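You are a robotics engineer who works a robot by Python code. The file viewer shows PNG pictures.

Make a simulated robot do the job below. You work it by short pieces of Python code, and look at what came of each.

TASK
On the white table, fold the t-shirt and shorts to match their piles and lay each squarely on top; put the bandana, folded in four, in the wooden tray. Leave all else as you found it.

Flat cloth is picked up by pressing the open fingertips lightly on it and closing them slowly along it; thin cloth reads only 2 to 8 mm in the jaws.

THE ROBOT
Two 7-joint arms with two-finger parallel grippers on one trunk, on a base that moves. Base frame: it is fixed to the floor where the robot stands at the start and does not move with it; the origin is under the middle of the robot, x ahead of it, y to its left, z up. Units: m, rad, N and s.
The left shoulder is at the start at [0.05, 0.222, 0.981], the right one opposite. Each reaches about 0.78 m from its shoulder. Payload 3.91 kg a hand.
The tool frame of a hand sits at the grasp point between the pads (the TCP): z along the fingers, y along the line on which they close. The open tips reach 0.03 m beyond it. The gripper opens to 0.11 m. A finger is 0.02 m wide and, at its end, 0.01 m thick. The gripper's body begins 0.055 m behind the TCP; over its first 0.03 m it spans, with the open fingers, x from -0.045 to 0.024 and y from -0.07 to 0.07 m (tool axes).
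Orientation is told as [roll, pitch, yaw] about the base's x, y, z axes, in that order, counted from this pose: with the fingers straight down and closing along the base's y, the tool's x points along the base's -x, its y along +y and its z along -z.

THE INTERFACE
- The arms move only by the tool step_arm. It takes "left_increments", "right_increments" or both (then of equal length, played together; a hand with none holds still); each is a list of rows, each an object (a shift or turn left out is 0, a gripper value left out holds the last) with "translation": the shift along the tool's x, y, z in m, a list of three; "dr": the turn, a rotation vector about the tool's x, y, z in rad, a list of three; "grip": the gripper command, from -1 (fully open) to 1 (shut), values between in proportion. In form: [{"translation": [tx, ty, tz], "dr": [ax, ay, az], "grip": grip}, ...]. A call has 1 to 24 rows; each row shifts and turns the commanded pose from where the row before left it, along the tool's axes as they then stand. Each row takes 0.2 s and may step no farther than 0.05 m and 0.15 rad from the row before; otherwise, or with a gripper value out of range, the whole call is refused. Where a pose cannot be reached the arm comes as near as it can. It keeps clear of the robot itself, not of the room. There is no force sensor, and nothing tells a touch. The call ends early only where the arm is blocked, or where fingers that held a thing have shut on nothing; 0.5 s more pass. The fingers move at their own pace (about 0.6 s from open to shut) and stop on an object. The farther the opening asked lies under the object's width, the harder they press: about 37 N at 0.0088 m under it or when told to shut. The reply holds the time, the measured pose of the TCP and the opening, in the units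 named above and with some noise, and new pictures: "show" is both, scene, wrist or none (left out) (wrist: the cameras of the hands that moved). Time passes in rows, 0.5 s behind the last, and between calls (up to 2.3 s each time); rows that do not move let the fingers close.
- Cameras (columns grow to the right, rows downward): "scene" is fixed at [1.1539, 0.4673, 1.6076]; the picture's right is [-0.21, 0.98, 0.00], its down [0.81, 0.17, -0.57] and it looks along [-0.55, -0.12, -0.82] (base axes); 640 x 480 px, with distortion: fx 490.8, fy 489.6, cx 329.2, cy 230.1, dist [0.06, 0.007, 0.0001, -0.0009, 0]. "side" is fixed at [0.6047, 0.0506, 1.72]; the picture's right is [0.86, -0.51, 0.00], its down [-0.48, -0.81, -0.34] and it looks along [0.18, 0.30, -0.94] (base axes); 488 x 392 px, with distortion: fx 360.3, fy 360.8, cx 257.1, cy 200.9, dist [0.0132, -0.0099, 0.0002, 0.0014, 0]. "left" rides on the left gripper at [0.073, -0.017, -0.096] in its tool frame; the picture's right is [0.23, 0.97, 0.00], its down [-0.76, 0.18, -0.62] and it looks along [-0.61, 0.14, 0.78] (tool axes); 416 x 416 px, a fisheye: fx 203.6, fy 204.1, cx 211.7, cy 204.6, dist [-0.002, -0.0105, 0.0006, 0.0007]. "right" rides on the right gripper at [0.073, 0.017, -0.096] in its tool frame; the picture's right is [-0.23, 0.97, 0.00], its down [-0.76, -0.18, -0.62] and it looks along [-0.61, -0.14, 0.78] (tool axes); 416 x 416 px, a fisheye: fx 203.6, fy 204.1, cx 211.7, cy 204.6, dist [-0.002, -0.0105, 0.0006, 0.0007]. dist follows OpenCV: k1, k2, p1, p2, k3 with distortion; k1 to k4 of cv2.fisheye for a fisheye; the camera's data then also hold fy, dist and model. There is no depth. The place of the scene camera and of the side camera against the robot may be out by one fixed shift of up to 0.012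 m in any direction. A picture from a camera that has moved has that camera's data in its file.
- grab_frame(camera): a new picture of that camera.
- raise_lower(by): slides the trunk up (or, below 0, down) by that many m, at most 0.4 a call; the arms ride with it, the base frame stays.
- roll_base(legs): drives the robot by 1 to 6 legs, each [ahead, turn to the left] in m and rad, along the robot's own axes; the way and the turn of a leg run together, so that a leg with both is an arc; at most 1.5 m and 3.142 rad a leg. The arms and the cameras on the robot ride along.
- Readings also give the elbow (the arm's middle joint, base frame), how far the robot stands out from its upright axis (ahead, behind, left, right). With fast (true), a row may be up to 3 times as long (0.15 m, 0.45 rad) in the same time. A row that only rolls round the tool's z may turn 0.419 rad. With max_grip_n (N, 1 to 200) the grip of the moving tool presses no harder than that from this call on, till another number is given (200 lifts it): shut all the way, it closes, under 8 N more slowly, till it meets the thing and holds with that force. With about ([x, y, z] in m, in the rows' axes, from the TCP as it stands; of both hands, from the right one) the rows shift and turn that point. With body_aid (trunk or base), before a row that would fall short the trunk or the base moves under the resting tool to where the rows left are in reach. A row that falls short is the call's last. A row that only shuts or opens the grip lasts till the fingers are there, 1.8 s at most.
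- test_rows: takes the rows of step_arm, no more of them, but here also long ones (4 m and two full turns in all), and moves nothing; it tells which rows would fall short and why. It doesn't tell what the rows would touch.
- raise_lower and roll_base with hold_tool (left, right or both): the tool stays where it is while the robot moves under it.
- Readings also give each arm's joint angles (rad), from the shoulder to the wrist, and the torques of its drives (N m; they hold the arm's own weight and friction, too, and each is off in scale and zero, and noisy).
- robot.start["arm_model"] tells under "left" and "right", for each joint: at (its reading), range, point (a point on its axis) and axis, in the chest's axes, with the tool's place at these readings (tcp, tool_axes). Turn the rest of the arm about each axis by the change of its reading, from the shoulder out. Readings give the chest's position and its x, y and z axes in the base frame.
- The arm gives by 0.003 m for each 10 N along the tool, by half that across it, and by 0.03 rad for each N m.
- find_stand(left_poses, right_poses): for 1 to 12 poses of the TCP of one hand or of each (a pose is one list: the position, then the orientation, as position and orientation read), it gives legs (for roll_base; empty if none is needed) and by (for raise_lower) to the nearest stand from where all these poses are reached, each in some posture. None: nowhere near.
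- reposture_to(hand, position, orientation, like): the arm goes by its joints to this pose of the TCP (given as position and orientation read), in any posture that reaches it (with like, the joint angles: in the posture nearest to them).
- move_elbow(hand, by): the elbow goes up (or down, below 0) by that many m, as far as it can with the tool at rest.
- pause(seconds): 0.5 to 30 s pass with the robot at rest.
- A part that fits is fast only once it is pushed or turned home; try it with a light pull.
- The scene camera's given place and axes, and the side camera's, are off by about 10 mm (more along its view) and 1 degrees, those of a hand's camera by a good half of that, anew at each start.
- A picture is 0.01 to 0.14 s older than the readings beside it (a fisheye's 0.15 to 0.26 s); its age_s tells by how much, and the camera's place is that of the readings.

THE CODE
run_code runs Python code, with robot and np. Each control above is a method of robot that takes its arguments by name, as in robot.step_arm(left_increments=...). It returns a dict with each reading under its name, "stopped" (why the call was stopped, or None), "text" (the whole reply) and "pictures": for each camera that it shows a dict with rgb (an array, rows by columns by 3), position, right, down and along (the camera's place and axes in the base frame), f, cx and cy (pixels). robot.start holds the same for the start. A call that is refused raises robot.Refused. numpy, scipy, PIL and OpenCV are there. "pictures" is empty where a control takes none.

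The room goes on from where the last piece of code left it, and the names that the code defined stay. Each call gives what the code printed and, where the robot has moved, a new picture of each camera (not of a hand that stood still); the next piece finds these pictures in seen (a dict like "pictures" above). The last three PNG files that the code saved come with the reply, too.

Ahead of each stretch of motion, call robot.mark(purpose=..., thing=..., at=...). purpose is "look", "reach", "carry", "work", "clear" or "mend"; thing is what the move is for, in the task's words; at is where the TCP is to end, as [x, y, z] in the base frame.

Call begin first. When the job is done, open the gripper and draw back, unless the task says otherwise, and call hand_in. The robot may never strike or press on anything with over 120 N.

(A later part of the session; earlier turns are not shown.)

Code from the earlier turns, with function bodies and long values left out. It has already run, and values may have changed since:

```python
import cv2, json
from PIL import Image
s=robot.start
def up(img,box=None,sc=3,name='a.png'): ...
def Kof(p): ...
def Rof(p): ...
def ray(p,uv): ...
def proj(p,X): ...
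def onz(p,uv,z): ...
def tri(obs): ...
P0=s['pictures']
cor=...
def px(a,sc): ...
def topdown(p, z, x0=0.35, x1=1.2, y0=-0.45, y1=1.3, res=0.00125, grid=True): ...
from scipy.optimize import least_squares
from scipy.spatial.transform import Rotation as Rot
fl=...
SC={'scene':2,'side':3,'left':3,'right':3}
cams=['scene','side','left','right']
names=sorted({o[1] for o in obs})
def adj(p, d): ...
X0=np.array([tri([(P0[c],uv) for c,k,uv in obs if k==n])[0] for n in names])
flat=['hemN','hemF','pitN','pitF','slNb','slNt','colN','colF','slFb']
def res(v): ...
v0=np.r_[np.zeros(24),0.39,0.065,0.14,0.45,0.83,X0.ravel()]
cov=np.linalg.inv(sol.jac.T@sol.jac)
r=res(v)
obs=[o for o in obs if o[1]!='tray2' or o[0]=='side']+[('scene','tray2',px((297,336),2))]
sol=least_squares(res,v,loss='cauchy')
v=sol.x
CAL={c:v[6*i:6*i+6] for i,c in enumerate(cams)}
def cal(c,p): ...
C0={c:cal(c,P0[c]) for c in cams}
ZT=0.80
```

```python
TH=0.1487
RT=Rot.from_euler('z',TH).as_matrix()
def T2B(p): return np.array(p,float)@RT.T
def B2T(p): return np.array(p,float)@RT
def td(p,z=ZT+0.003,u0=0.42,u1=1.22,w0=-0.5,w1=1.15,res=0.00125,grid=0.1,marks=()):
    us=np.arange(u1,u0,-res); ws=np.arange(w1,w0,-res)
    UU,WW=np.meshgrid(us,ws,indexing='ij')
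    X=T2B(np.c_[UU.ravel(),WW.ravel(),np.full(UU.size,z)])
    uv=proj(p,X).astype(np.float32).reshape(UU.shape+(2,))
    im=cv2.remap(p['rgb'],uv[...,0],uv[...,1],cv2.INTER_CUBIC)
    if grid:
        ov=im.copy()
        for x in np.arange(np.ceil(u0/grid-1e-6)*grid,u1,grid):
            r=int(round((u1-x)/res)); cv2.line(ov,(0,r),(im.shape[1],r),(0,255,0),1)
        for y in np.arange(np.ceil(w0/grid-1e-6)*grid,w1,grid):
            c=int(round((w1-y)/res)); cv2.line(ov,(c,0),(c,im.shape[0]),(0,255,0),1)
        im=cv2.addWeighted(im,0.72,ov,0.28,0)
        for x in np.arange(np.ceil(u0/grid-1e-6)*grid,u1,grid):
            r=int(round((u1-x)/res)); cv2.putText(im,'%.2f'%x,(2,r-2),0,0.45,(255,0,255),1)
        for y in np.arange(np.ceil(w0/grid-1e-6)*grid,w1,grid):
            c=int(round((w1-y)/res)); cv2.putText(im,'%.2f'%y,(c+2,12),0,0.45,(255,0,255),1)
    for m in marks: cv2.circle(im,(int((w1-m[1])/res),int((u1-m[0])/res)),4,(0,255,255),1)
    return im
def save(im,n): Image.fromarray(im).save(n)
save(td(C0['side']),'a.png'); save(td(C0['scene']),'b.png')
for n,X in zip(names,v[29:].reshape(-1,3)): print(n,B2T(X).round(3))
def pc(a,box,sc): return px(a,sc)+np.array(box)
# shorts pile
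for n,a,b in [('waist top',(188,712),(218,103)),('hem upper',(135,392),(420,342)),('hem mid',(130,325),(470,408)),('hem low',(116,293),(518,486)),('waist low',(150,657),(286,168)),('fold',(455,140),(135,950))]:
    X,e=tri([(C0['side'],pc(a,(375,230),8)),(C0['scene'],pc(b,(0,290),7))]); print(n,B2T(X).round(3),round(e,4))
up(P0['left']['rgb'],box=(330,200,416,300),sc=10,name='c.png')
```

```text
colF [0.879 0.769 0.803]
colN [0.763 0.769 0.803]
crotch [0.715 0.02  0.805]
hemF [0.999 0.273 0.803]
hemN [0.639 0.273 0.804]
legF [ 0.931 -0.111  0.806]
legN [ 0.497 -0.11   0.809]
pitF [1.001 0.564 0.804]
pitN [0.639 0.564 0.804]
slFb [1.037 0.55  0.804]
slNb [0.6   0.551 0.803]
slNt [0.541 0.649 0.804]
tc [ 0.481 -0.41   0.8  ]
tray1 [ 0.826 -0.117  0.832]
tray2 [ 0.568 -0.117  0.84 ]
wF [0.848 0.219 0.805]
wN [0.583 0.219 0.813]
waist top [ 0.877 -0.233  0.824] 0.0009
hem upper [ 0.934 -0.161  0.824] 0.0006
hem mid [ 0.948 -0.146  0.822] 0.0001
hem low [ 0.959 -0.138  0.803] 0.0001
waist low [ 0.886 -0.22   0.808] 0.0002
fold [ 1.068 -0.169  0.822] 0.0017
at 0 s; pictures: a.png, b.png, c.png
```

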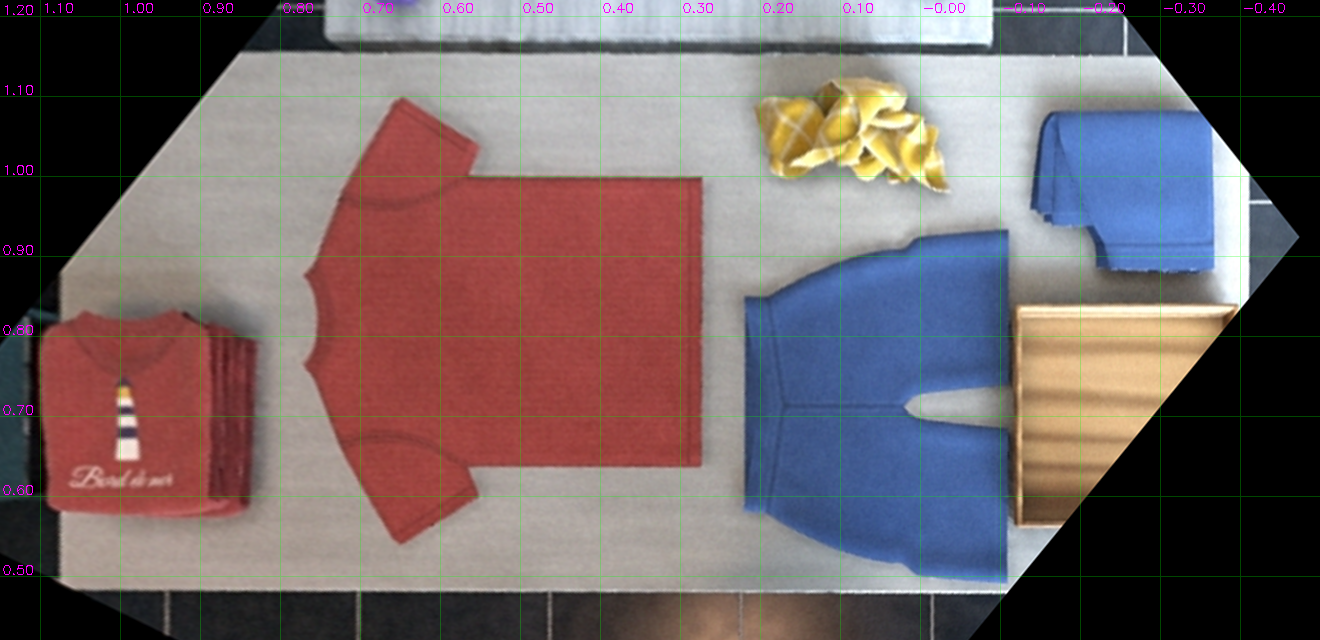

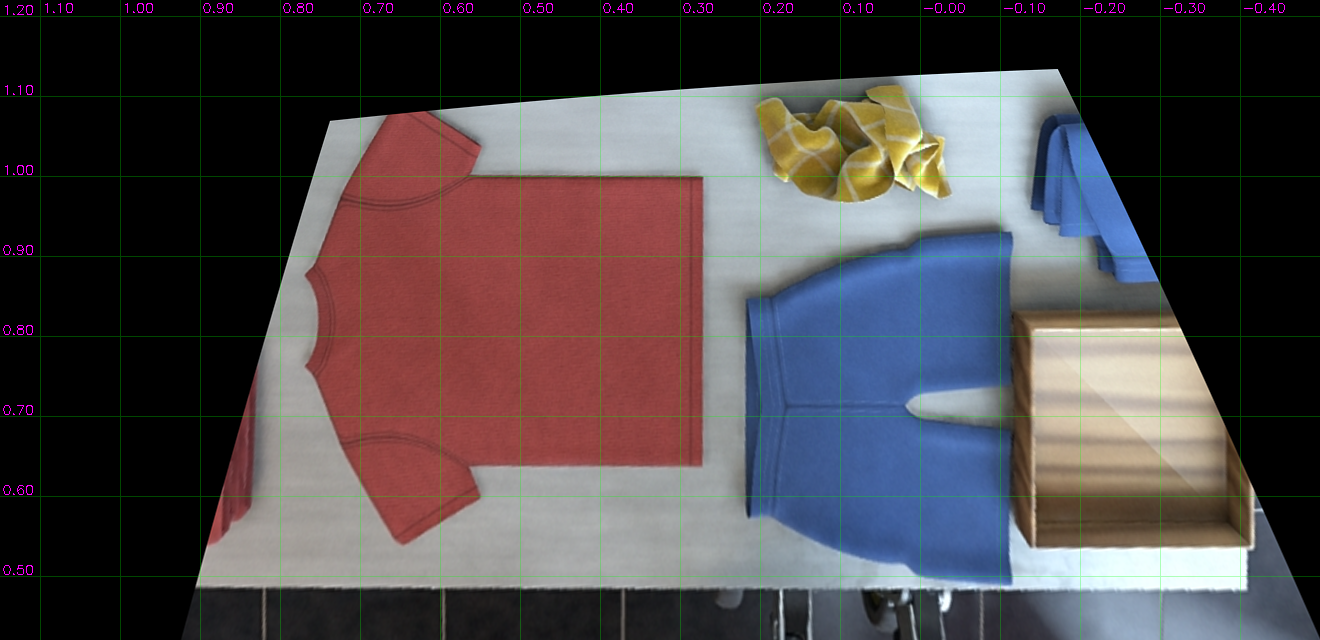

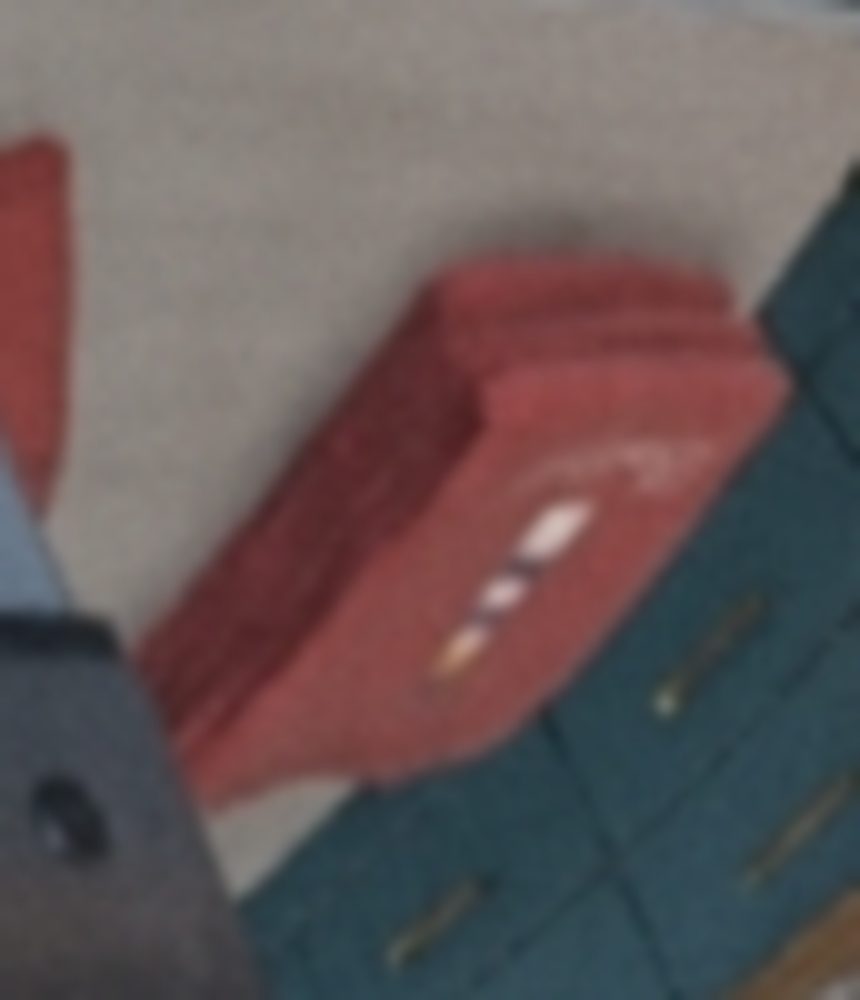

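```python
import time
for n,a,b in [('top near right',(415,735),(485,405)),('top near left',(108,385),(792,382)),('lh tip',(640,310),(430,680)),('lh base R',(412,490),(557,500)),('bottom near right',(452,830),(440,268)),('collar R',(940,300),(215,808)),('collar L',(772,118),(380,785))]:
    X,e=tri([(C0['side'],pc(a,(15,0),9)),(C0['left'],pc(b,(330,200),10))]); print(n,B2T(X).round(3),round(e,4))
up(P0['scene']['rgb'],box=(150,0,430,180),sc=5,name='a.png')
def ori(yaw,tilt=0,roll=0):
    return [roll,-tilt,yaw]
for u,t in [(0.9,0),(0.97,0),(1.0,0),(1.05,0),(1.1,0),(1.05,0.7),(1.1,0.7),(1.15,0.7)]:
    t0=time.time()
    r=robot.find_stand(left_poses=[list(T2B([u,0.6,0.83]))+ori(TH,t)])
    print(u,t,{k:v for k,v in r.items() if k in('legs','by','text')},time.time()-t0)
```

```text
top near right [0.597 0.84  0.847] 0.0
top near left [0.587 1.022 0.855] 0.0011
lh tip [0.741 0.94  0.852] 0.0002
lh base R [0.644 0.925 0.849] 0.0004
bottom near right [0.588 0.847 0.798] 0.0004
collar R [0.823 0.888 0.845] 0.0003
collar L [0.82  0.984 0.85 ] 0.0015
0.9 0 {'text': 'legs: [[0.0, 0.895], [0.4802, 0.0], [0.0, -1.157]]\nby: -0.1', 'legs': [[0.0, 0.895], [0.4802, 0.0], [0.0, -1.157]], 'by': -0.1} 0.2100815773010254
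0.97 0 {'text': 'legs: [[0.0, 0.983], [0.5408, 0.0], [0.0, -1.244]]\nby: -0.1', 'legs': [[0.0, 0.983], [0.5408, 0.0], [0.0, -1.244]], 'by': -0.1} 0.19925379753112793
1.0 0 {'text': 'legs: [[0.0, 0.983], [0.5408, 0.0], [0.0, -1.244]]\nby: -0.1', 'legs': [[0.0, 0.983], [0.5408, 0.0], [0.0, -1.244]], 'by': -0.1} 0.19781184196472168
1.05 0 {'text': 'legs: [[0.0, 1.211], [0.6408, 0.0], [0.0, -2.258]]\nby: -0.1', 'legs': [[0.0, 1.211], [0.6408, 0.0], [0.0, -2.258]], 'by': -0.1} 0.19338107109069824
1.1 0 {'text': 'legs: None\nby: None', 'legs': None, 'by': None} 0.18487262725830078
1.05 0.7 {'text': 'legs: [[0.0, 0.895], [0.4802, 0.0], [0.0, -1.157]]\nby: -0.1', 'legs': [[0.0, 0.895], [0.4802, 0.0], [0.0, -1.157]], 'by': -0.1} 0.19777989387512207
1.1 0.7 {'text': 'legs: [[0.0, 0.983], [0.5408, 0.0], [0.0, -1.244]]\nby: -0.1', 'legs': [[0.0, 0.983], [0.5408, 0.0], [0.0, -1.244]], 'by': -0.1} 0.20105910301208496
1.15 0.7 {'text': 'legs: [[0.0, 0.983], [0.5408, 0.0], [0.0, -1.244]]\nby: -0.1', 'legs': [[0.0, 0.983], [0.5408, 0.0], [0.0, -1.244]], 'by': -0.1} 0.1935253143310547
at 0 s; pictures: scene, side, a.png
```

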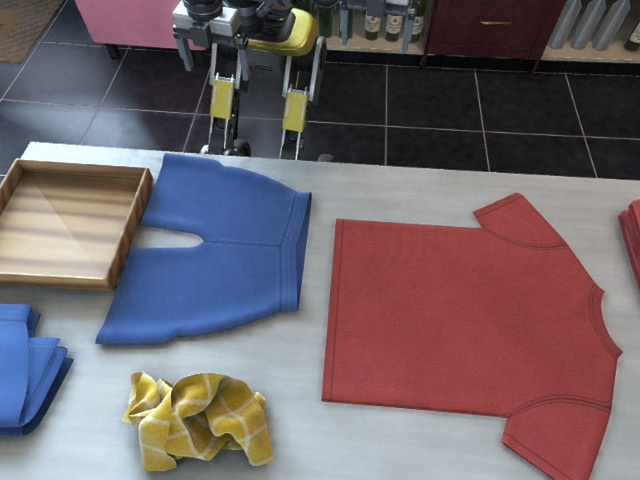

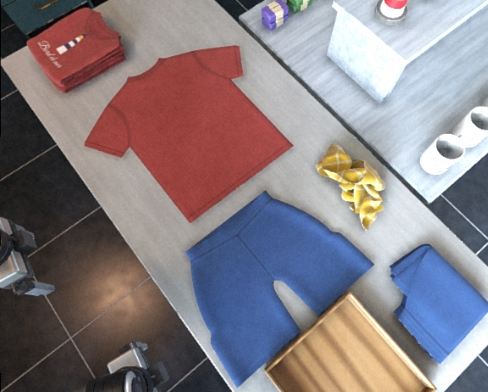

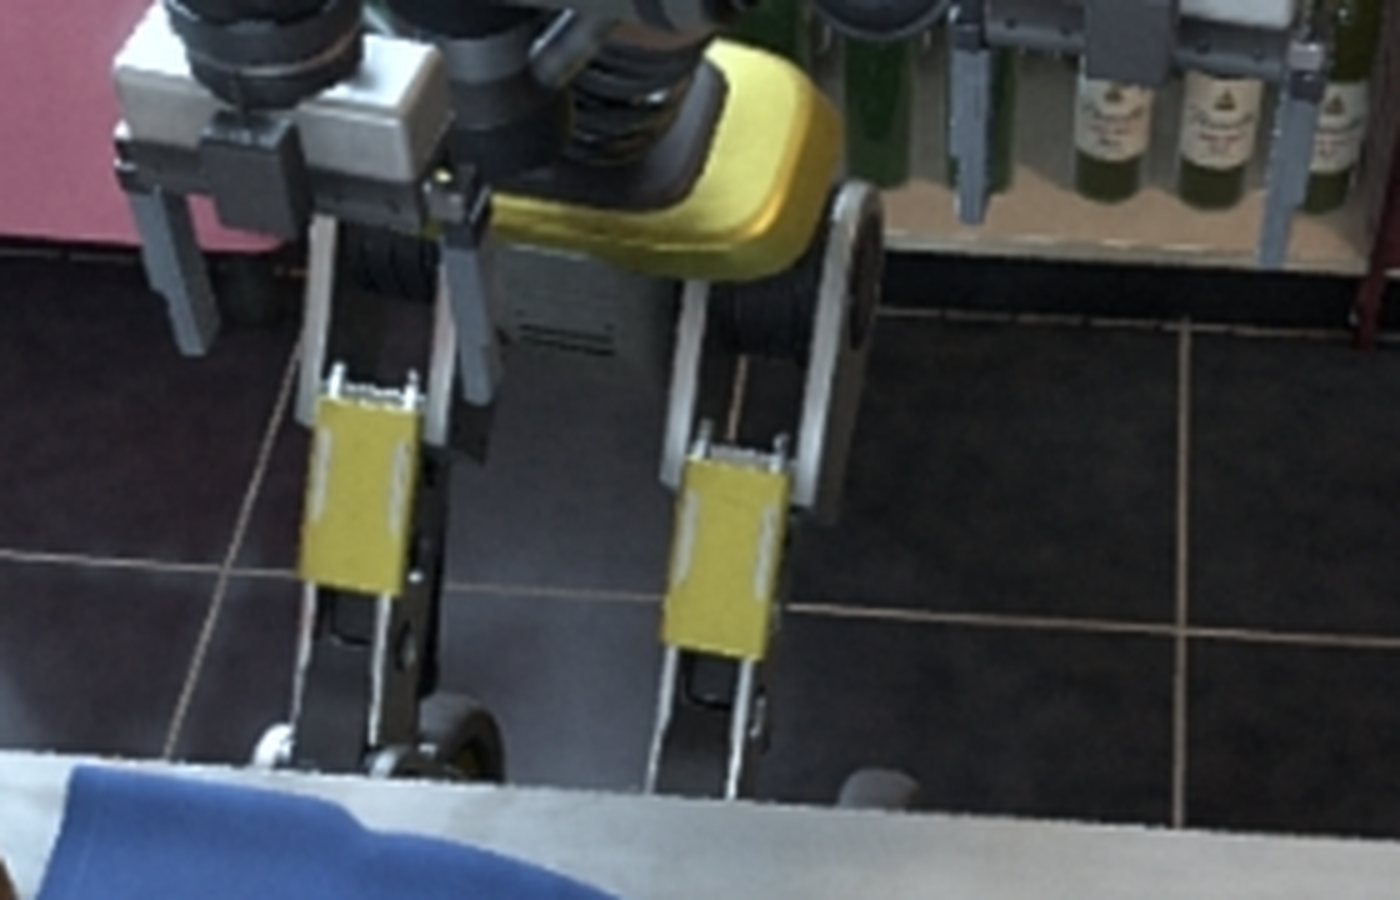

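```python
p=C0['scene']
def sym(a,b):
    da=ray(p,[pc(a,(150,0),5)])[0]; db=ray(p,[pc(b,(150,0),5)])[0]; o=p['position']
    A=np.array([[da[0],-db[0]],[da[2],-db[2]],[da[1],db[1]]]); t=np.linalg.lstsq(A,np.array([0,0,-2*o[1]+0.006]),rcond=None)[0]
    return (o+da*t[0]).round(3),(o+db*t[1]).round(3)
print('plate top',sym((737,465),(368,405)))
print('plate bottom',sym((712,652),(350,588)))
print('hip',sym((755,350),(385,295)))
for a in [(560,345),(560,250),(560,205),(740,280),(740,225),(840,140),(660,205),(860,185),(620,165)]:
    d=ray(p,[pc(a,(150,0),5)])[0]; o=p['position']
    print(a,[(o+d*(z-o[2])/d[2]).round(3).tolist() for z in (0.55,0.62,0.69,0.76)])
print('legs',B2T(onz(C0['left'],px([(962,392),(285,340)],3),0)),B2T(onz(C0['right'],px([(478,385),(1135,212)],3),0)))
print('wheels',tri([(C0['left'],px((432,150),3)),(C0['right'],px((645,95),3))]),tri([(C0['left'],px((255,155),3)),(C0['right'],px((420,165),3))]))
for z in (0.83,1.0,1.2,1.35):
  for u in (0.85,0.95,1.0,1.05):
    r=robot.find_stand(left_poses=[list(T2B([u,0.6,z]))+ori(TH,0.4)],right_poses=[list(T2B([u,0.2,z]))+ori(TH,0.4)])
    if r['legs']:
        L=r['legs']; h=0;x=np.zeros(3)
        for a,t in L: x+=a*np.array([np.cos(h),np.sin(h),0]); h+=t
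        print(z,u,B2T(x).round(3),round(h-TH,2),r['by'])
    else: print(z,u,None)
```

```text
plate top (array([0.003, 0.121, 0.602]), array([ 0.004, -0.115,  0.602]))
plate bottom (array([0.08 , 0.122, 0.518]), array([ 0.079, -0.116,  0.519]))
hip (array([-0.05 ,  0.121,  0.646]), array([-0.048, -0.115,  0.644]))
(560, 345) [[-0.146, -0.042, 0.55], [-0.059, -0.008, 0.62], [0.029, 0.026, 0.69], [0.116, 0.06, 0.76]]
(560, 250) [[-0.245, -0.072, 0.55], [-0.151, -0.036, 0.62], [-0.057, -0.0, 0.69], [0.037, 0.036, 0.76]]
(560, 205) [[-0.294, -0.087, 0.55], [-0.196, -0.05, 0.62], [-0.099, -0.013, 0.69], [-0.002, 0.024, 0.76]]
(740, 280) [[-0.243, 0.057, 0.55], [-0.149, 0.085, 0.62], [-0.055, 0.112, 0.69], [0.039, 0.139, 0.76]]
(740, 225) [[-0.302, 0.042, 0.55], [-0.205, 0.07, 0.62], [-0.107, 0.098, 0.69], [-0.009, 0.127, 0.76]]
(840, 140) [[-0.417, 0.087, 0.55], [-0.311, 0.112, 0.62], [-0.206, 0.138, 0.69], [-0.101, 0.163, 0.76]]
(660, 205) [[-0.311, -0.019, 0.55], [-0.213, 0.014, 0.62], [-0.114, 0.046, 0.69], [-0.016, 0.078, 0.76]]
(860, 185) [[-0.368, 0.113, 0.55], [-0.266, 0.137, 0.62], [-0.164, 0.16, 0.69], [-0.062, 0.184, 0.76]]
(620, 165) [[-0.349, -0.059, 0.55], [-0.248, -0.024, 0.62], [-0.147, 0.011, 0.69], [-0.047, 0.046, 0.76]]
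legs [[ 0.53493859  1.02336213  0.        ]
 [ 0.52946436 -0.36898069  0.        ]] [[ 0.52426276 -0.36163993  0.        ]
 [ 0.52720554  1.03383042  0.        ]]
wheels (array([0.20035238, 0.11795354, 0.40449414]), np.float64(0.003324882523898436)) (array([ 0.20374381, -0.12878233,  0.39715056]), np.float64(0.0034588043724649085))
0.83 0.85 [0.341 0.252 0.   ] -0.15 0.0
0.83 0.95 [0.374 0.475 0.   ] -0.15 -0.1
0.83 1.0 [0.374 0.475 0.   ] -0.15 -0.1
0.83 1.05 None
1.0 0.85 [0.341 0.252 0.   ] -0.15 0.1
1.0 0.95 [0.341 0.252 0.   ] -0.15 0.1
1.0 1.0 None
1.0 1.05 None
1.2 0.85 [0.3   0.486 0.   ] -0.15 0.2
1.2 0.95 None
1.2 1.0 None
1.2 1.05 None
1.35 0.85 None
1.35 0.95 None
1.35 1.0 None
1.35 1.05 None
at 0 s; pictures: scene, side
```

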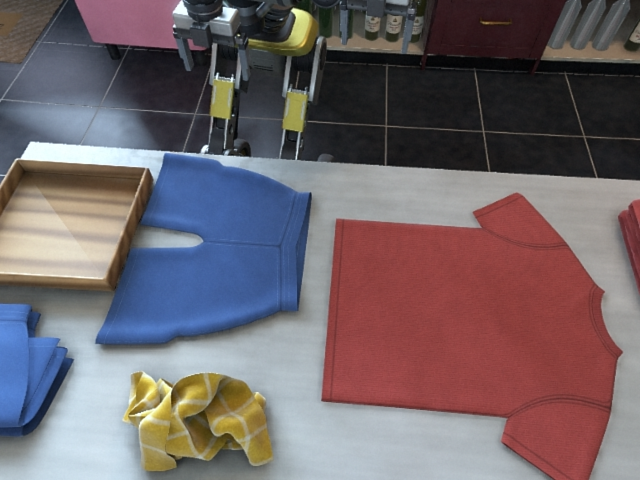

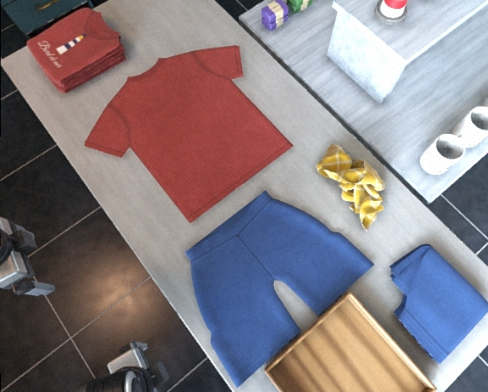

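```python
from scipy.interpolate import PchipInterpolator, CubicSpline
R0=np.diag([-1.,1,-1])
def Rb(o): return Rot.from_euler('xyz',o).as_matrix()@R0
def Ob(R): return Rot.from_matrix(R@R0.T).as_euler('xyz')
def RTool(yaw=0,tilt=0,roll=0):
    # table frame: yaw about z, fingers tilted ahead by tilt about the closing line
    return Rot.from_euler('xyz',[roll,-tilt,yaw]).as_matrix()@R0
def G(wd): return float(np.clip(1-2*wd/0.11,-1,1))
ST={'last':s}; CMD={}
def meas(h,r=None):
    r=r or ST['last']; R=RT.T@Rb(r[h+'_orientation']); p=B2T(r[h+'_position']); return p+0.03*R[:,2],R
def sync(h):
    p,R=meas(h); g=CMD[h][2] if h in CMD else 0.11; CMD[h]=(p,R,g)
for h in('left','right'): sync(h)
def rep(r=None):
    r=r or ST['last']
    x,y,hd=r['robot x, y, heading']
    print('t',r['time_s'],'stopped',r['stopped'],'base',B2T([x,y,0])[:2].round(3),round(hd-TH,3),'chest z',r['chest position'][2])
    for h in('left','right'):
        p,R=meas(h,r); print(' ',h,'tip',p.round(4),'rpy',Ob(R).round(3),'err',((p-CMD[h][0])*1000).round(1),'w',r[h+'_gripper_width'],'q',r[h+'_joint angles'],'elb',B2T(r[h+'_elbow']).round(2))
def path(h,keys,start=None):
    # keys: (row number, tip position, rotation or None, opening or None); smooth through them
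    p0,R_,g0=start or CMD[h]; t=[0];Pp=[p0];Rs=[R_];gs=[g0]
    for k in keys:
        t.append(k[0]);Pp.append(Pp[-1] if k[1] is None else np.array(k[1],float)); Rs.append(Rs[-1] if len(k)<3 or k[2] is None else k[2]); gs.append(gs[-1] if len(k)<4 or k[3] is None else k[3])
    n=np.arange(1,t[-1]+1); t=np.array(t,float)
    P=PchipInterpolator(t,np.array(Pp))(n) if len(t)>2 else Pp[0]+np.outer(n/t[-1],Pp[1]-Pp[0])
    out=[]
    for i,ni in enumerate(n):
        j=min(np.searchsorted(t,ni)-1,len(t)-2); a=(ni-t[j])/(t[j+1]-t[j])
        R=Rs[j]@Rot.from_rotvec(a*Rot.from_matrix(Rs[j].T@Rs[j+1]).as_rotvec()).as_matrix()
        out.append((P[i],R,gs[j]+a*(gs[j+1]-gs[j])))
    return out
def rows_of(h,pl,start=None):
    p,R,g=start or CMD[h]; rows=[]
    for p2,R2,g2 in pl:
        d=R.T@((p2-0.03*R2[:,2])-(p-0.03*R[:,2])); dr=Rot.from_matrix(R.T@R2).as_rotvec()
        rows.append({'translation':[float(x) for x in d],'dr':[float(x) for x in dr],'grip':G(g2)}); p,R=p2,R2
    return rows
def pad(L,R):
    n=max(len(L or []),len(R or []))
    return [(x+[x[-1]]*(n-len(x))) if x else None for x in (L,R)],n
def test(L=None,R=None):
    (L,R),n=pad(L,R); kw={}
    for h,pl in(('left',L),('right',R)):
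        if pl:
            rw=rows_of(h,pl); print(h,'max step',round(max(np.linalg.norm(x['translation']) for x in rw),3),round(max(np.linalg.norm(x['dr']) for x in rw),3),'rows',n)
            if n>24:
                idx=np.unique(np.round(np.linspace(0,n-1,24)).astype(int)); rw=rows_of(h,[pl[i] for i in idx])
            kw[h+'_increments']=rw
    r=robot.test_rows(**kw); print(r['text']); return r
def go(L=None,R=None,quiet=False,**kw):
    (L,R),n=pad(L,R); nc=int(np.ceil(n/24)); cut=np.linspace(0,n,nc+1).round().astype(int)
    for a,b in zip(cut[:-1],cut[1:]):
        k=dict(kw)
        for h,pl in(('left',L),('right',R)):
            if pl: k[h+'_increments']=rows_of(h,pl[a:b])
        r=robot.step_arm(**k); ST['last']=r
        for h,pl in(('left',L),('right',R)):
            if pl: CMD[h]=pl[b-1]
        if r['stopped']:
            print('STOPPED',r['text']); rep(); raise RuntimeError('stopped')
    if not quiet: rep()
    return r
def mark(purpose,thing,tip): robot.mark(purpose=purpose,thing=thing,at=[float(x) for x in T2B(np.array(tip)+[0,0,0.03])])
def base():
    x,y,hd=ST['last']['robot x, y, heading']; return B2T([x,y,0])[:2],hd-TH
# own arm model for planning
AM=s['arm_model']
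def fk(h,q):
    m=AM[h]; T=np.eye(4); pts=[];axs=[]
    for i in range(7):
        a=np.array(m['axis'][i]);a=a/np.linalg.norm(a);pt=np.array(m['point'][i])
        pts.append(T[:3,:3]@pt+T[:3,3]);axs.append(T[:3,:3]@a)
        Ri=Rot.from_rotvec(a*(q[i]-m['at'][i])).as_matrix();Ti=np.eye(4);Ti[:3,:3]=Ri;Ti[:3,3]=pt-Ri@pt;T=T@Ti
    return T[:3,:3]@np.array(m['tcp'])+T[:3,3],T[:3,:3]@np.array(m['tool_axes']).T,np.array(pts),np.array(axs)
for h in('left','right'):
    for q4 in (0.035,0.2,0.4,0.6,2.5):
        q=np.array(AM[h]['at']);q[3]=q4;pts=fk(h,q)[2]; print(h,q4,np.linalg.norm(pts[5]-pts[1]).round(3),end=' | ')
    print()
print('dresser foot',B2T(onz(C0['left'],px([(1215,497),(1185,570)],3),0)),B2T(onz(C0['side'],px([(82,105)],3),0)))
print('chair',B2T(onz(C0['right'],px([(165,703),(192,730),(0,605)],3),0)))
```

```text
left 0.035 0.586 | left 0.2 0.587 | left 0.4 0.582 | left 0.6 0.571 | left 2.5 0.223 | 
right 0.035 0.586 | right 0.2 0.587 | right 0.4 0.582 | right 0.6 0.571 | right 2.5 0.223 | 
dresser foot [[0.59579539 2.0671191  0.        ]
 [0.85971603 2.09810195 0.        ]] [[0.60057057 2.12373368 0.        ]]
chair [[ 0.91465292 -1.96419045  0.        ]
 [ 1.05856357 -1.95961704  0.        ]
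 [ 0.21008186 -2.56745326  0.        ]]
at 0 s; pictures: none, as the robot has not moved
```

```python
mark('reach','t-shirt',(1.06,0.635,0.80))
h1=1.25; A=np.array([[np.cos(h1),np.sin(h1)],[np.sin(h1),1-np.cos(h1)]]); d,rr=np.linalg.solve(A,[0.345,0.50-0.003]); print(d,rr)
t0=time.time()
r=robot.roll_base(legs=[[0,h1+TH-0.003],[float(d),0],[float(rr*h1),-h1]]); ST['last']=r
print(r['text'],time.time()-t0)
for h in('left','right'): sync(h)
rep()
```

```text
0.3438575439234809 0.24929173992647022
time_s: 8.8
left_position: [0.507, 0.9573, 1.0353]
left_orientation: [0.0, 0.0, 0.157]
left_gripper_width: 0.11
left_joint angles: [0.183, 2.136, 0.278, 1.866, 2.264, -1.805, 0.412]
left_joint torques: [4.34, 6.97, 3.72, -2.8, 0.02, -0.04, -0.02]
left_elbow: [0.235, 1.012, 1.146]
right_position: [0.6489, 0.6727, 0.9885]
right_orientation: [0.0, 0.0, 0.154]
right_gripper_width: 0.11
right_joint angles: [2.084, -0.012, -1.566, 1.271, -1.077, 1.714, -1.822]
right_joint torques: [10.79, 3.39, 4.4, -2.12, 0.07, 0.23, 0.1]
right_elbow: [0.604, 0.392, 1.127]
trunk travel left (down, up): [-0.223, 0.259]
robot x, y, heading: [0.269, 0.5441, 0.153]
stands out: [0.44, 0.29, 0.54, 0.29]
chest position: [0.268, 0.5412, 0.9814]
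chest axes: [[0.9883, 0.1524, 0.0003], [-0.1524, 0.9883, -0.0003], [-0.0003, 0.0002, 1.0]] 5.065489768981934
t 8.8 stopped None base [0.347 0.498] 0.004 chest z 0.9814
  left tip [0.6432 0.8716 1.0053] rpy [0.    0.    0.008] err [0. 0. 0.] w 0.11 q [0.183, 2.136, 0.278, 1.866, 2.264, -1.805, 0.412] elb [0.38 0.97 1.15]
  right tip [0.7414 0.5691 0.9585] rpy [0.    0.    0.005] err [0. 0. 0.] w 0.11 q [2.084, -0.012, -1.566, 1.271, -1.077, 1.714, -1.822] elb [0.66 0.3  1.13]
at 9 s; pictures: scene, right, left, side
```

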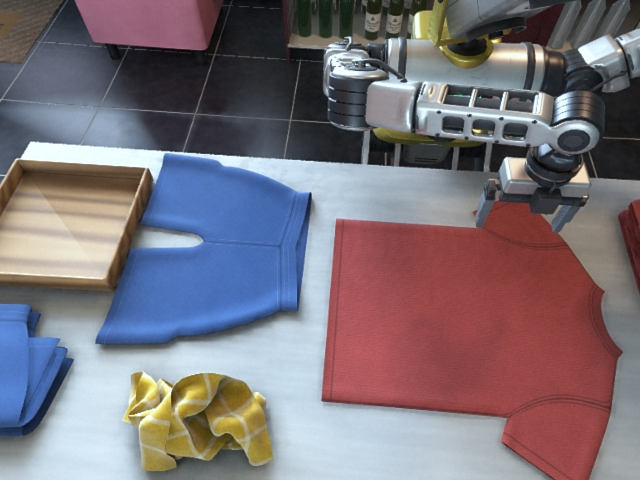

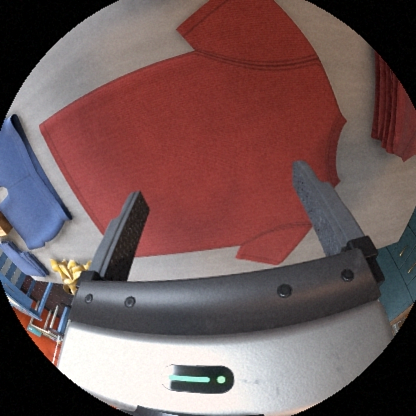

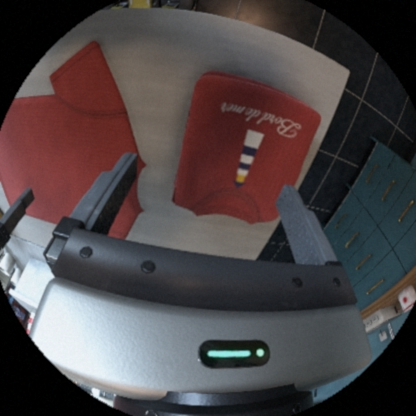

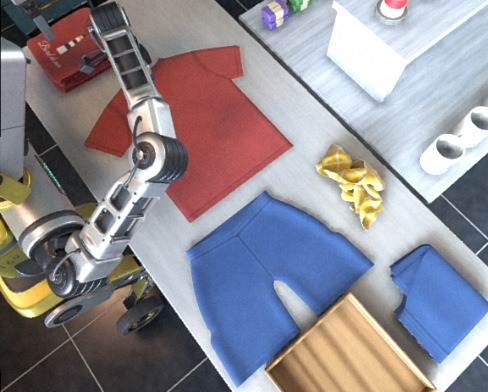

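```python
def cam(c,fresh=False):
    p=robot.grab_frame(camera=c)['pictures'][c] if fresh else seen[c]
    return cal(c,p)
C1={c:cam(c) for c in cams}
save(td(C1['left'],z=0.85,u0=0.5,u1=0.9,w0=0.7,w1=1.1,res=0.0005,grid=0.05),'a.png')
save(td(C1['right'],u0=0.5,u1=1.15,w0=0.2,w1=1.0,res=0.0008,grid=0.05),'b.png')
up(C1['right']['rgb'],box=(340,30,416,190),sc=7,name='c.png')
RL=RTool(0,0.55); RR=RTool(0,0.25)
L=path('left',[(6,(0.93,0.69,0.91),RTool(0,0.4),0.06),(10,(1.05,0.637,0.85),RL,0.04),(13,(1.062,0.635,0.808))])
R=path('right',[(6,(0.90,0.37,0.90),RTool(0,0.2),0.06),(10,(0.985,0.303,0.85),RR,0.04),(13,(0.988,0.30,0.805))])
test(L,R);
```

```text
left max step 0.069 0.067 rows 13
right max step 0.051 0.033 rows 13
left hand would fall short: row 7, 8, 9, 10, 11, 12, 13 (row 7: joint 1, 2 at its end (1 is at the shoulder); short by 0.027 m and 0.017 rad; another posture of the arm reaches the last pose; with body_aid the robot looks for a place from which the rows are in reach)
at 9 s; pictures: scene, side, a.png, b.png, c.png
```

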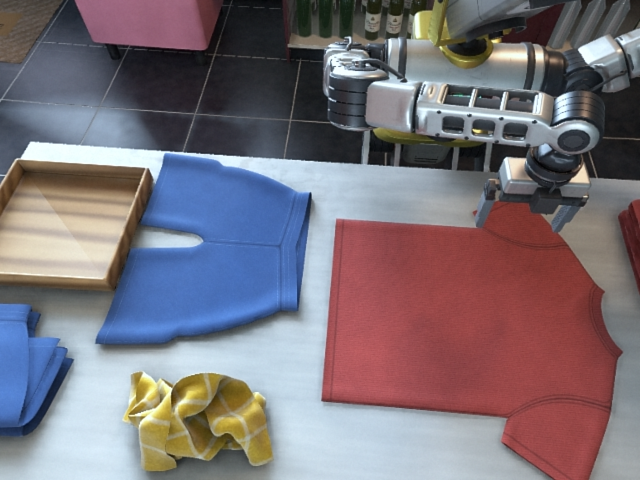

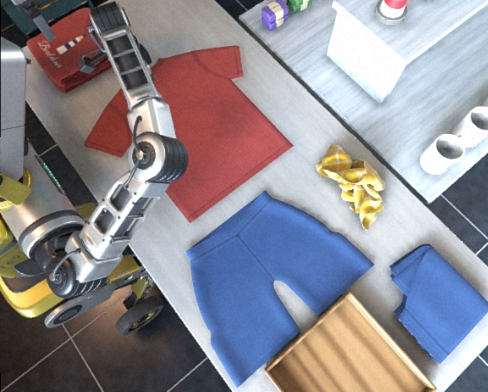

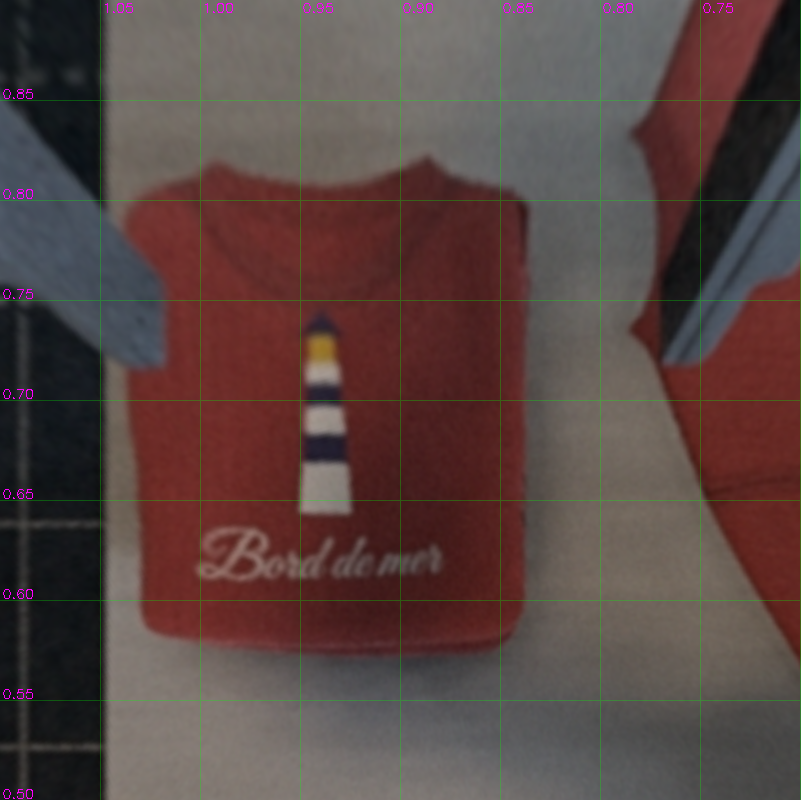

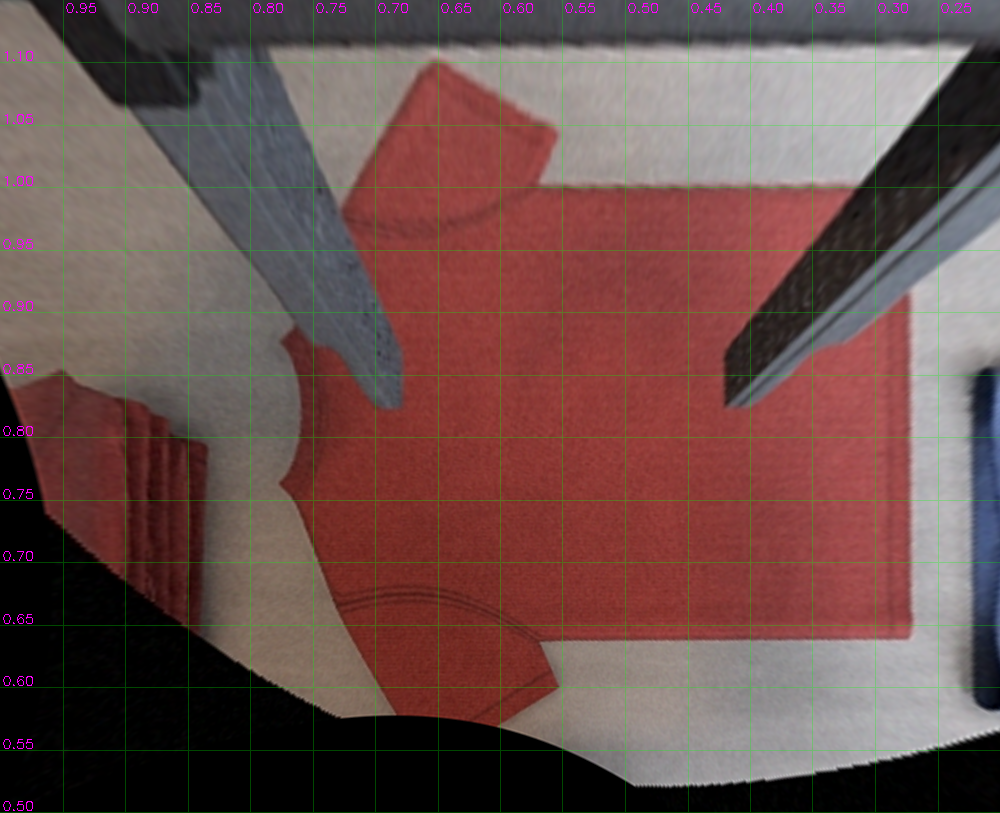

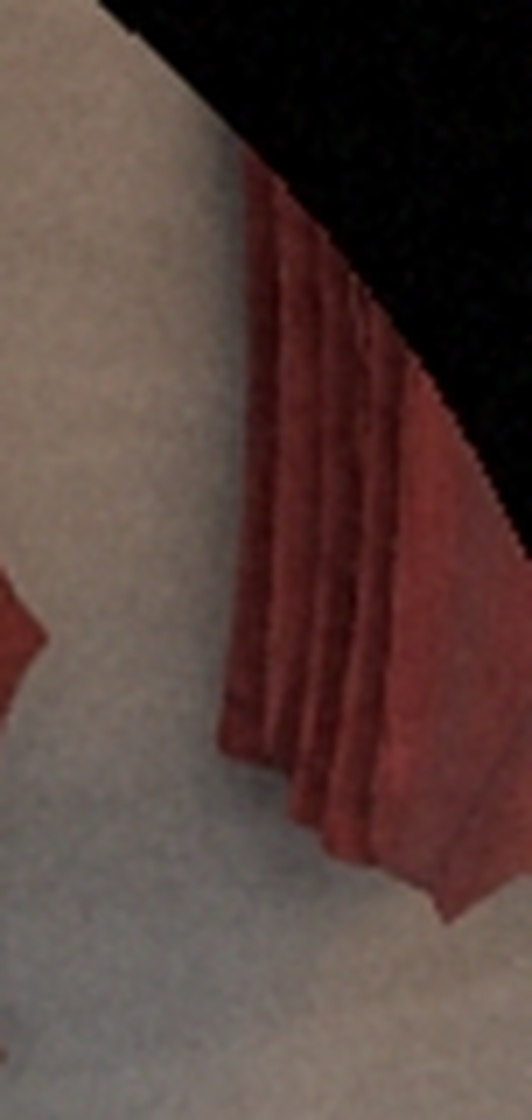

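```python
def chest(b=None,z=None):
    if b is None: (bp,hd)=base()
    else: bp,hd=np.array(b[:2]),b[2]
    z=z or ST['last']['chest position'][2]
    return np.r_[bp,z],Rot.from_euler('z',hd).as_matrix()
def ik(h,tip,R,q0,b=None,z=None,ez=None,w0=0.003):
    c,Rc=chest(b,z); pt=Rc.T@(np.array(tip)-0.03*R[:,2]-c); Rt=Rc.T@R; rg=np.array(AM[h]['range']); q0=np.clip(q0,rg[:,0]+0.03,rg[:,1]-0.03)
    def f(q):
        p,Rq,pts,_=fk(h,q); r=list(p-pt)+list(0.3*Rot.from_matrix(Rq@Rt.T).as_rotvec())+list(w0*(q-q0))
        if ez is not None: r.append(0.05*(pts[3][2]-ez))
        return r
    so=least_squares(f,q0,bounds=(rg[:,0]+0.02,rg[:,1]-0.02)); p,Rq,pts,_=fk(h,so.x)
    return so.x,np.linalg.norm(so.fun[:6]),c+Rc@pts[3]
rng=np.random.default_rng(0)
for h,tip,R_ in [('left',(0.92,0.72,0.93),RTool(0,0.4)),('left',(1.062,0.635,0.805),RL),('right',(0.988,0.3,0.805),RR)]:
    found=[]
    for i in range(30):
        rg=np.array(AM[h]['range']); q,e,el=ik(h,tip,R_,rng.uniform(rg[:,0],rg[:,1]),ez=0.05,w0=1e-5)
        if e<0.002 and all(np.abs(q-f).max()>0.3 for f in found): found.append(q); print(h,q.round(2),el.round(2))
    print()
```

```text
left [ 1.76  0.7  -1.35  1.46  1.4  -1.63  0.73] [0.63 0.9  1.03]
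left [-1.13  2.44  1.41  1.46 -1.52  1.44 -2.4 ] [0.61 0.9  1.08]
left [ 1.76  0.7  -1.35  1.46 -1.74  1.63 -2.41] [0.63 0.9  1.03]
left [-1.13  2.44  1.41  1.46  1.62 -1.44  0.74] [0.61 0.9  1.08]

left [ 1.77  0.17 -2.08  0.77  1.74 -0.93  0.63] [0.69 0.76 1.03]
left [ 1.9  -0.38  2.55  0.76 -2.35 -0.75 -0.14] [0.67 0.62 1.06]
left [ 1.77  0.17 -2.08  0.77 -1.4   0.93 -2.52] [0.69 0.76 1.03]
left [ 1.28 -0.38  0.59  0.76 -0.67 -1.34 -0.09] [0.67 0.62 0.92]

right [ 1.97 -0.38  2.38  0.96  0.96  1.08  2.78] [0.66 0.38 1.08]
right [ 1.31 -0.38  0.77  0.96  2.3   1.72  2.82] [0.67 0.38 0.92]
right [ 1.77  0.41 -1.86  0.96  1.71 -1.29  0.54] [0.67 0.18 1.03]
right [ 1.31 -0.38  0.77  0.96 -0.84 -1.72 -0.32] [0.67 0.38 0.92]
right [ 1.77  0.41 -1.86  0.96 -1.43  1.29 -2.6 ] [0.67 0.18 1.03]
right [ 1.97 -0.38  2.38  0.96 -2.18 -1.08 -0.36] [0.66 0.38 1.08]
at 9 s; pictures: none, as the robot has not moved
```

```python
def repost(h,tip,R,like,dry=False):
    q,e,el=ik(h,tip,R,np.array(like)); qa=np.array(ST['last'][h+'_joint angles']); c,Rc=chest()
    tr=[]
    for a in np.linspace(0,1,7):
        p,Rq,pts,_=fk(h,qa+a*(q-qa)); tr.append(c+Rc@(p+0.03*Rq[:,2]))
    print('ik',q.round(2),round(e,4),'path',np.array(tr).round(2).tolist())
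    if dry: return np.array(tr)
    r=robot.reposture_to(hand=h,position=[float(x) for x in T2B(np.array(tip)-0.03*R[:,2])],orientation=[float(x) for x in Ob(RT@R)],like=[float(x) for x in q])
    ST['last']=r; CMD[h]=(np.array(tip,float),R,CMD[h][2]); rep()
tr=repost('left',(0.92,0.72,0.93),RTool(0,0.4),[1.76,0.7,-1.35,1.46,1.4,-1.63,0.73],dry=True)
if tr[:,2].min()>0.9:
    mark('reach','t-shirt',(1.06,0.635,0.805))
    repost('left',(0.92,0.72,0.93),RTool(0,0.4),[1.76,0.7,-1.35,1.46,1.4,-1.63,0.73])
    L=path('left',[(8,(1.045,0.642,0.86),RL,0.04),(13,(1.066,0.635,0.81))])
    R=path('right',[(6,(0.90,0.38,0.90),RTool(0,0.2),0.06),(10,(0.985,0.305,0.85),RR,0.04),(13,(0.99,0.303,0.805))])
    test(L,R);
```

```text
ik [ 1.76  0.7  -1.35  1.46  1.4  -1.63  0.73] 0.0 path [[0.64, 0.87, 1.01], [0.66, 0.92, 0.97], [0.7, 0.94, 0.92], [0.76, 0.91, 0.89], [0.82, 0.85, 0.87], [0.88, 0.78, 0.89], [0.92, 0.72, 0.93]]
at 9 s; pictures: none, as the robot has not moved
```

```python
tr=repost('left',(0.92,0.72,0.98),RTool(0,0.4),[1.76,0.7,-1.35,1.46,1.4,-1.63,0.73],dry=True)
if tr[:,2].min()>0.895:
    mark('reach','t-shirt',(1.06,0.635,0.805))
    repost('left',(0.92,0.72,0.98),RTool(0,0.4),[1.76,0.7,-1.35,1.46,1.4,-1.63,0.73])
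    L=path('left',[(8,(1.045,0.642,0.87),RL,0.04),(13,(1.066,0.635,0.81))])
    R=path('right',[(7,(0.90,0.38,0.90),RTool(0,0.2),0.06),(11,(0.985,0.305,0.84),RR,0.04),(13,(0.99,0.303,0.805))])
    test(L,R);
```

```text
ik [ 1.85  0.64 -1.33  1.35  1.44 -1.72  0.68] 0.0 path [[0.64, 0.87, 1.01], [0.66, 0.93, 0.98], [0.7, 0.94, 0.93], [0.76, 0.91, 0.9], [0.83, 0.85, 0.9], [0.88, 0.78, 0.92], [0.92, 0.72, 0.98]]
ik [ 1.85  0.64 -1.33  1.35  1.44 -1.72  0.68] 0.0 path [[0.64, 0.87, 1.01], [0.66, 0.93, 0.98], [0.7, 0.94, 0.93], [0.76, 0.91, 0.9], [0.83, 0.85, 0.9], [0.88, 0.78, 0.92], [0.92, 0.72, 0.98]]
t 12.6 stopped None base [0.347 0.498] 0.004 chest z 0.9812
  left tip [0.9198 0.72   0.9803] rpy [ 0.002 -0.398 -0.004] err [-0.2  0.   0.3] w 0.11 q [1.813, 0.635, -1.26, 1.339, 1.398, -1.751, 0.663] elb [0.64 0.88 1.05]
  right tip [0.7419 0.5688 0.9584] rpy [0.    0.    0.005] err [ 0.5 -0.4 -0.1] w 0.11 q [2.082, -0.012, -1.564, 1.271, -1.079, 1.717, -1.82] elb [0.66 0.3  1.13]
left max step 0.03 0.019 rows 13
right max step 0.039 0.029 rows 13
every row is in reach
at 13 s; pictures: scene, left, side
```

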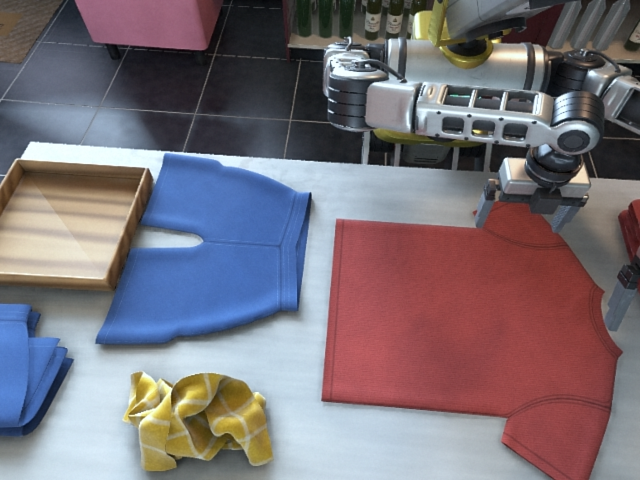

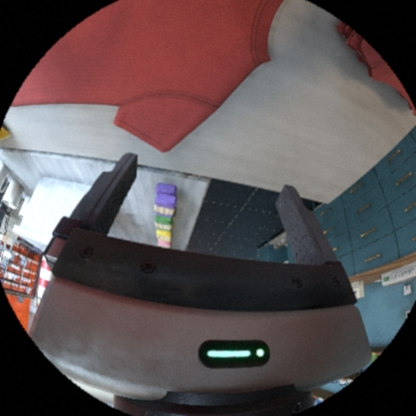

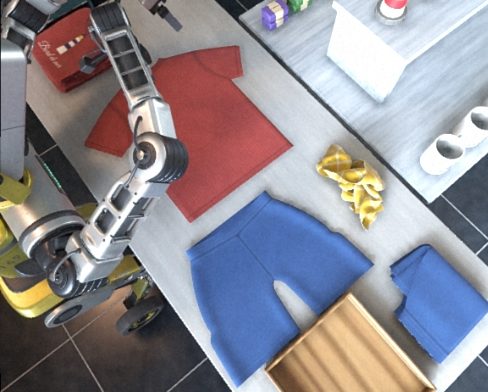

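```python
def low(R,wd=0.0): return 0.01*abs(R[2,0])+(wd/2+0.01)*abs(R[2,1])
L=path('left',[(8,(1.05,0.642,0.87),RL,0.04),(14,(1.070,0.635,0.808+low(RL)))])
R=path('right',[(7,(0.90,0.38,0.90),RTool(0,0.2),0.06),(11,(0.985,0.308,0.84),RR,0.04),(14,(0.993,0.305,0.808+low(RR)))])
r=go(L,R); print(r['left_joint torques'],r['right_joint torques'])
TQ0={h:np.array(r[h+'_joint torques']) for h in('left','right')}
```

```text
t 15.9 stopped None base [0.347 0.498] 0.004 chest z 0.9816
  left tip [1.0707 0.6347 0.8126] rpy [ 0.004 -0.55  -0.004] err [ 0.7 -0.3 -0.6] w 0.04 q [1.539, 0.162, -1.365, 0.651, 1.129, -1.18, 0.511] elb [0.69 0.75 0.98]
  right tip [0.9933 0.3047 0.8098] rpy [ 0.002 -0.251  0.001] err [ 0.3 -0.3 -0.6] w 0.04 q [1.726, 0.384, -1.756, 0.902, -1.503, 1.34, -2.62] elb [0.68 0.18 1.02]
[16.91, -0.18, 3.26, 1.28, -0.13, 0.33, -0.03] [14.5, 0.91, 4.19, -0.4, -0.03, -0.02, 0.11]
at 16 s; pictures: scene, right, left, side
```

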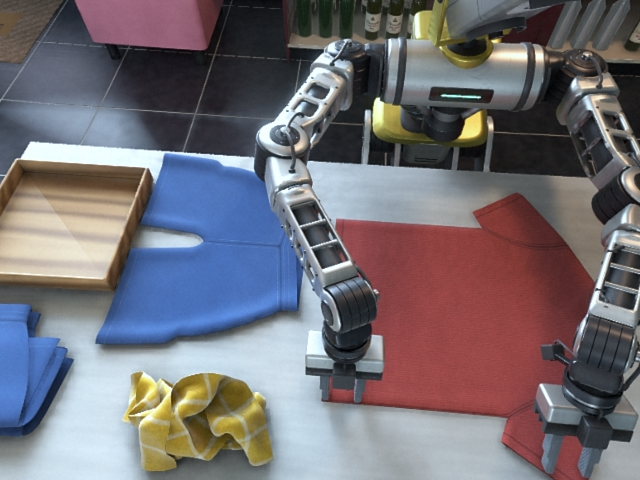

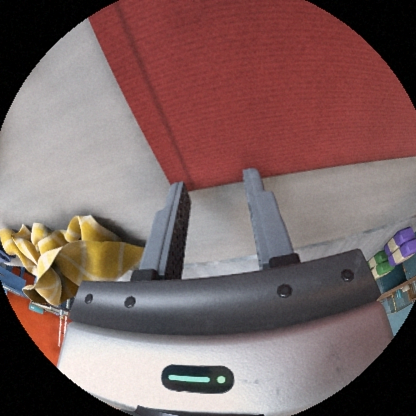

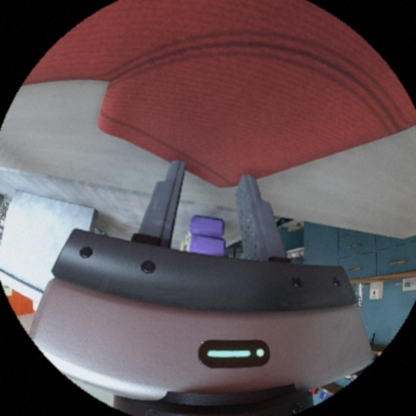

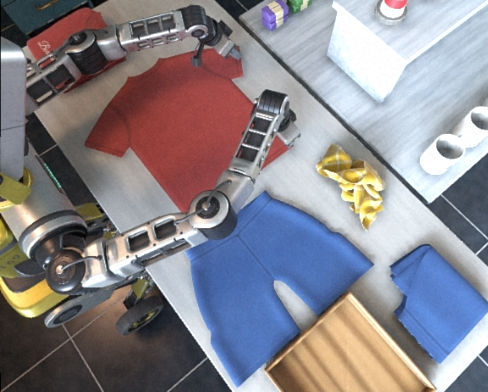

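```python
def tipview(h,box=(120,110,310,260),sc=6,name=None,fresh=False,extra=()):
    p=cam(h,fresh); tip,R=meas(h); wd=ST['last'][h+'_gripper_width']
    im=np.array(Image.fromarray(p['rgb']).crop(box).resize(((box[2]-box[0])*sc,(box[3]-box[1])*sc),Image.LANCZOS))
    for sx in(-1,1):
        for sy in(-1,1):
            for t in(0,0.01):
                uv=proj(p,T2B(tip+R@np.array([0.01*sx,sy*(wd/2+t),0])))[0]; c=((uv-box[:2]+.5)*sc).astype(int); cv2.circle(im,tuple(int(x) for x in c),3,(0,255,0),-1)
    for e in extra:
        uv=proj(p,T2B(e))[0]; c=((uv-box[:2]+.5)*sc).astype(int); cv2.circle(im,tuple(int(x) for x in c),4,(0,255,255),-1)
    save(im,name or h+'_tip.png')
tipview('left',extra=[(1.099,0.649,0.802),(1.038,0.55,0.802)],box=(80,90,300,240),sc=5); tipview('right',extra=[(1.0,0.273,0.802)])
```

```text
at 16 s; pictures: left_tip.png, right_tip.png
```

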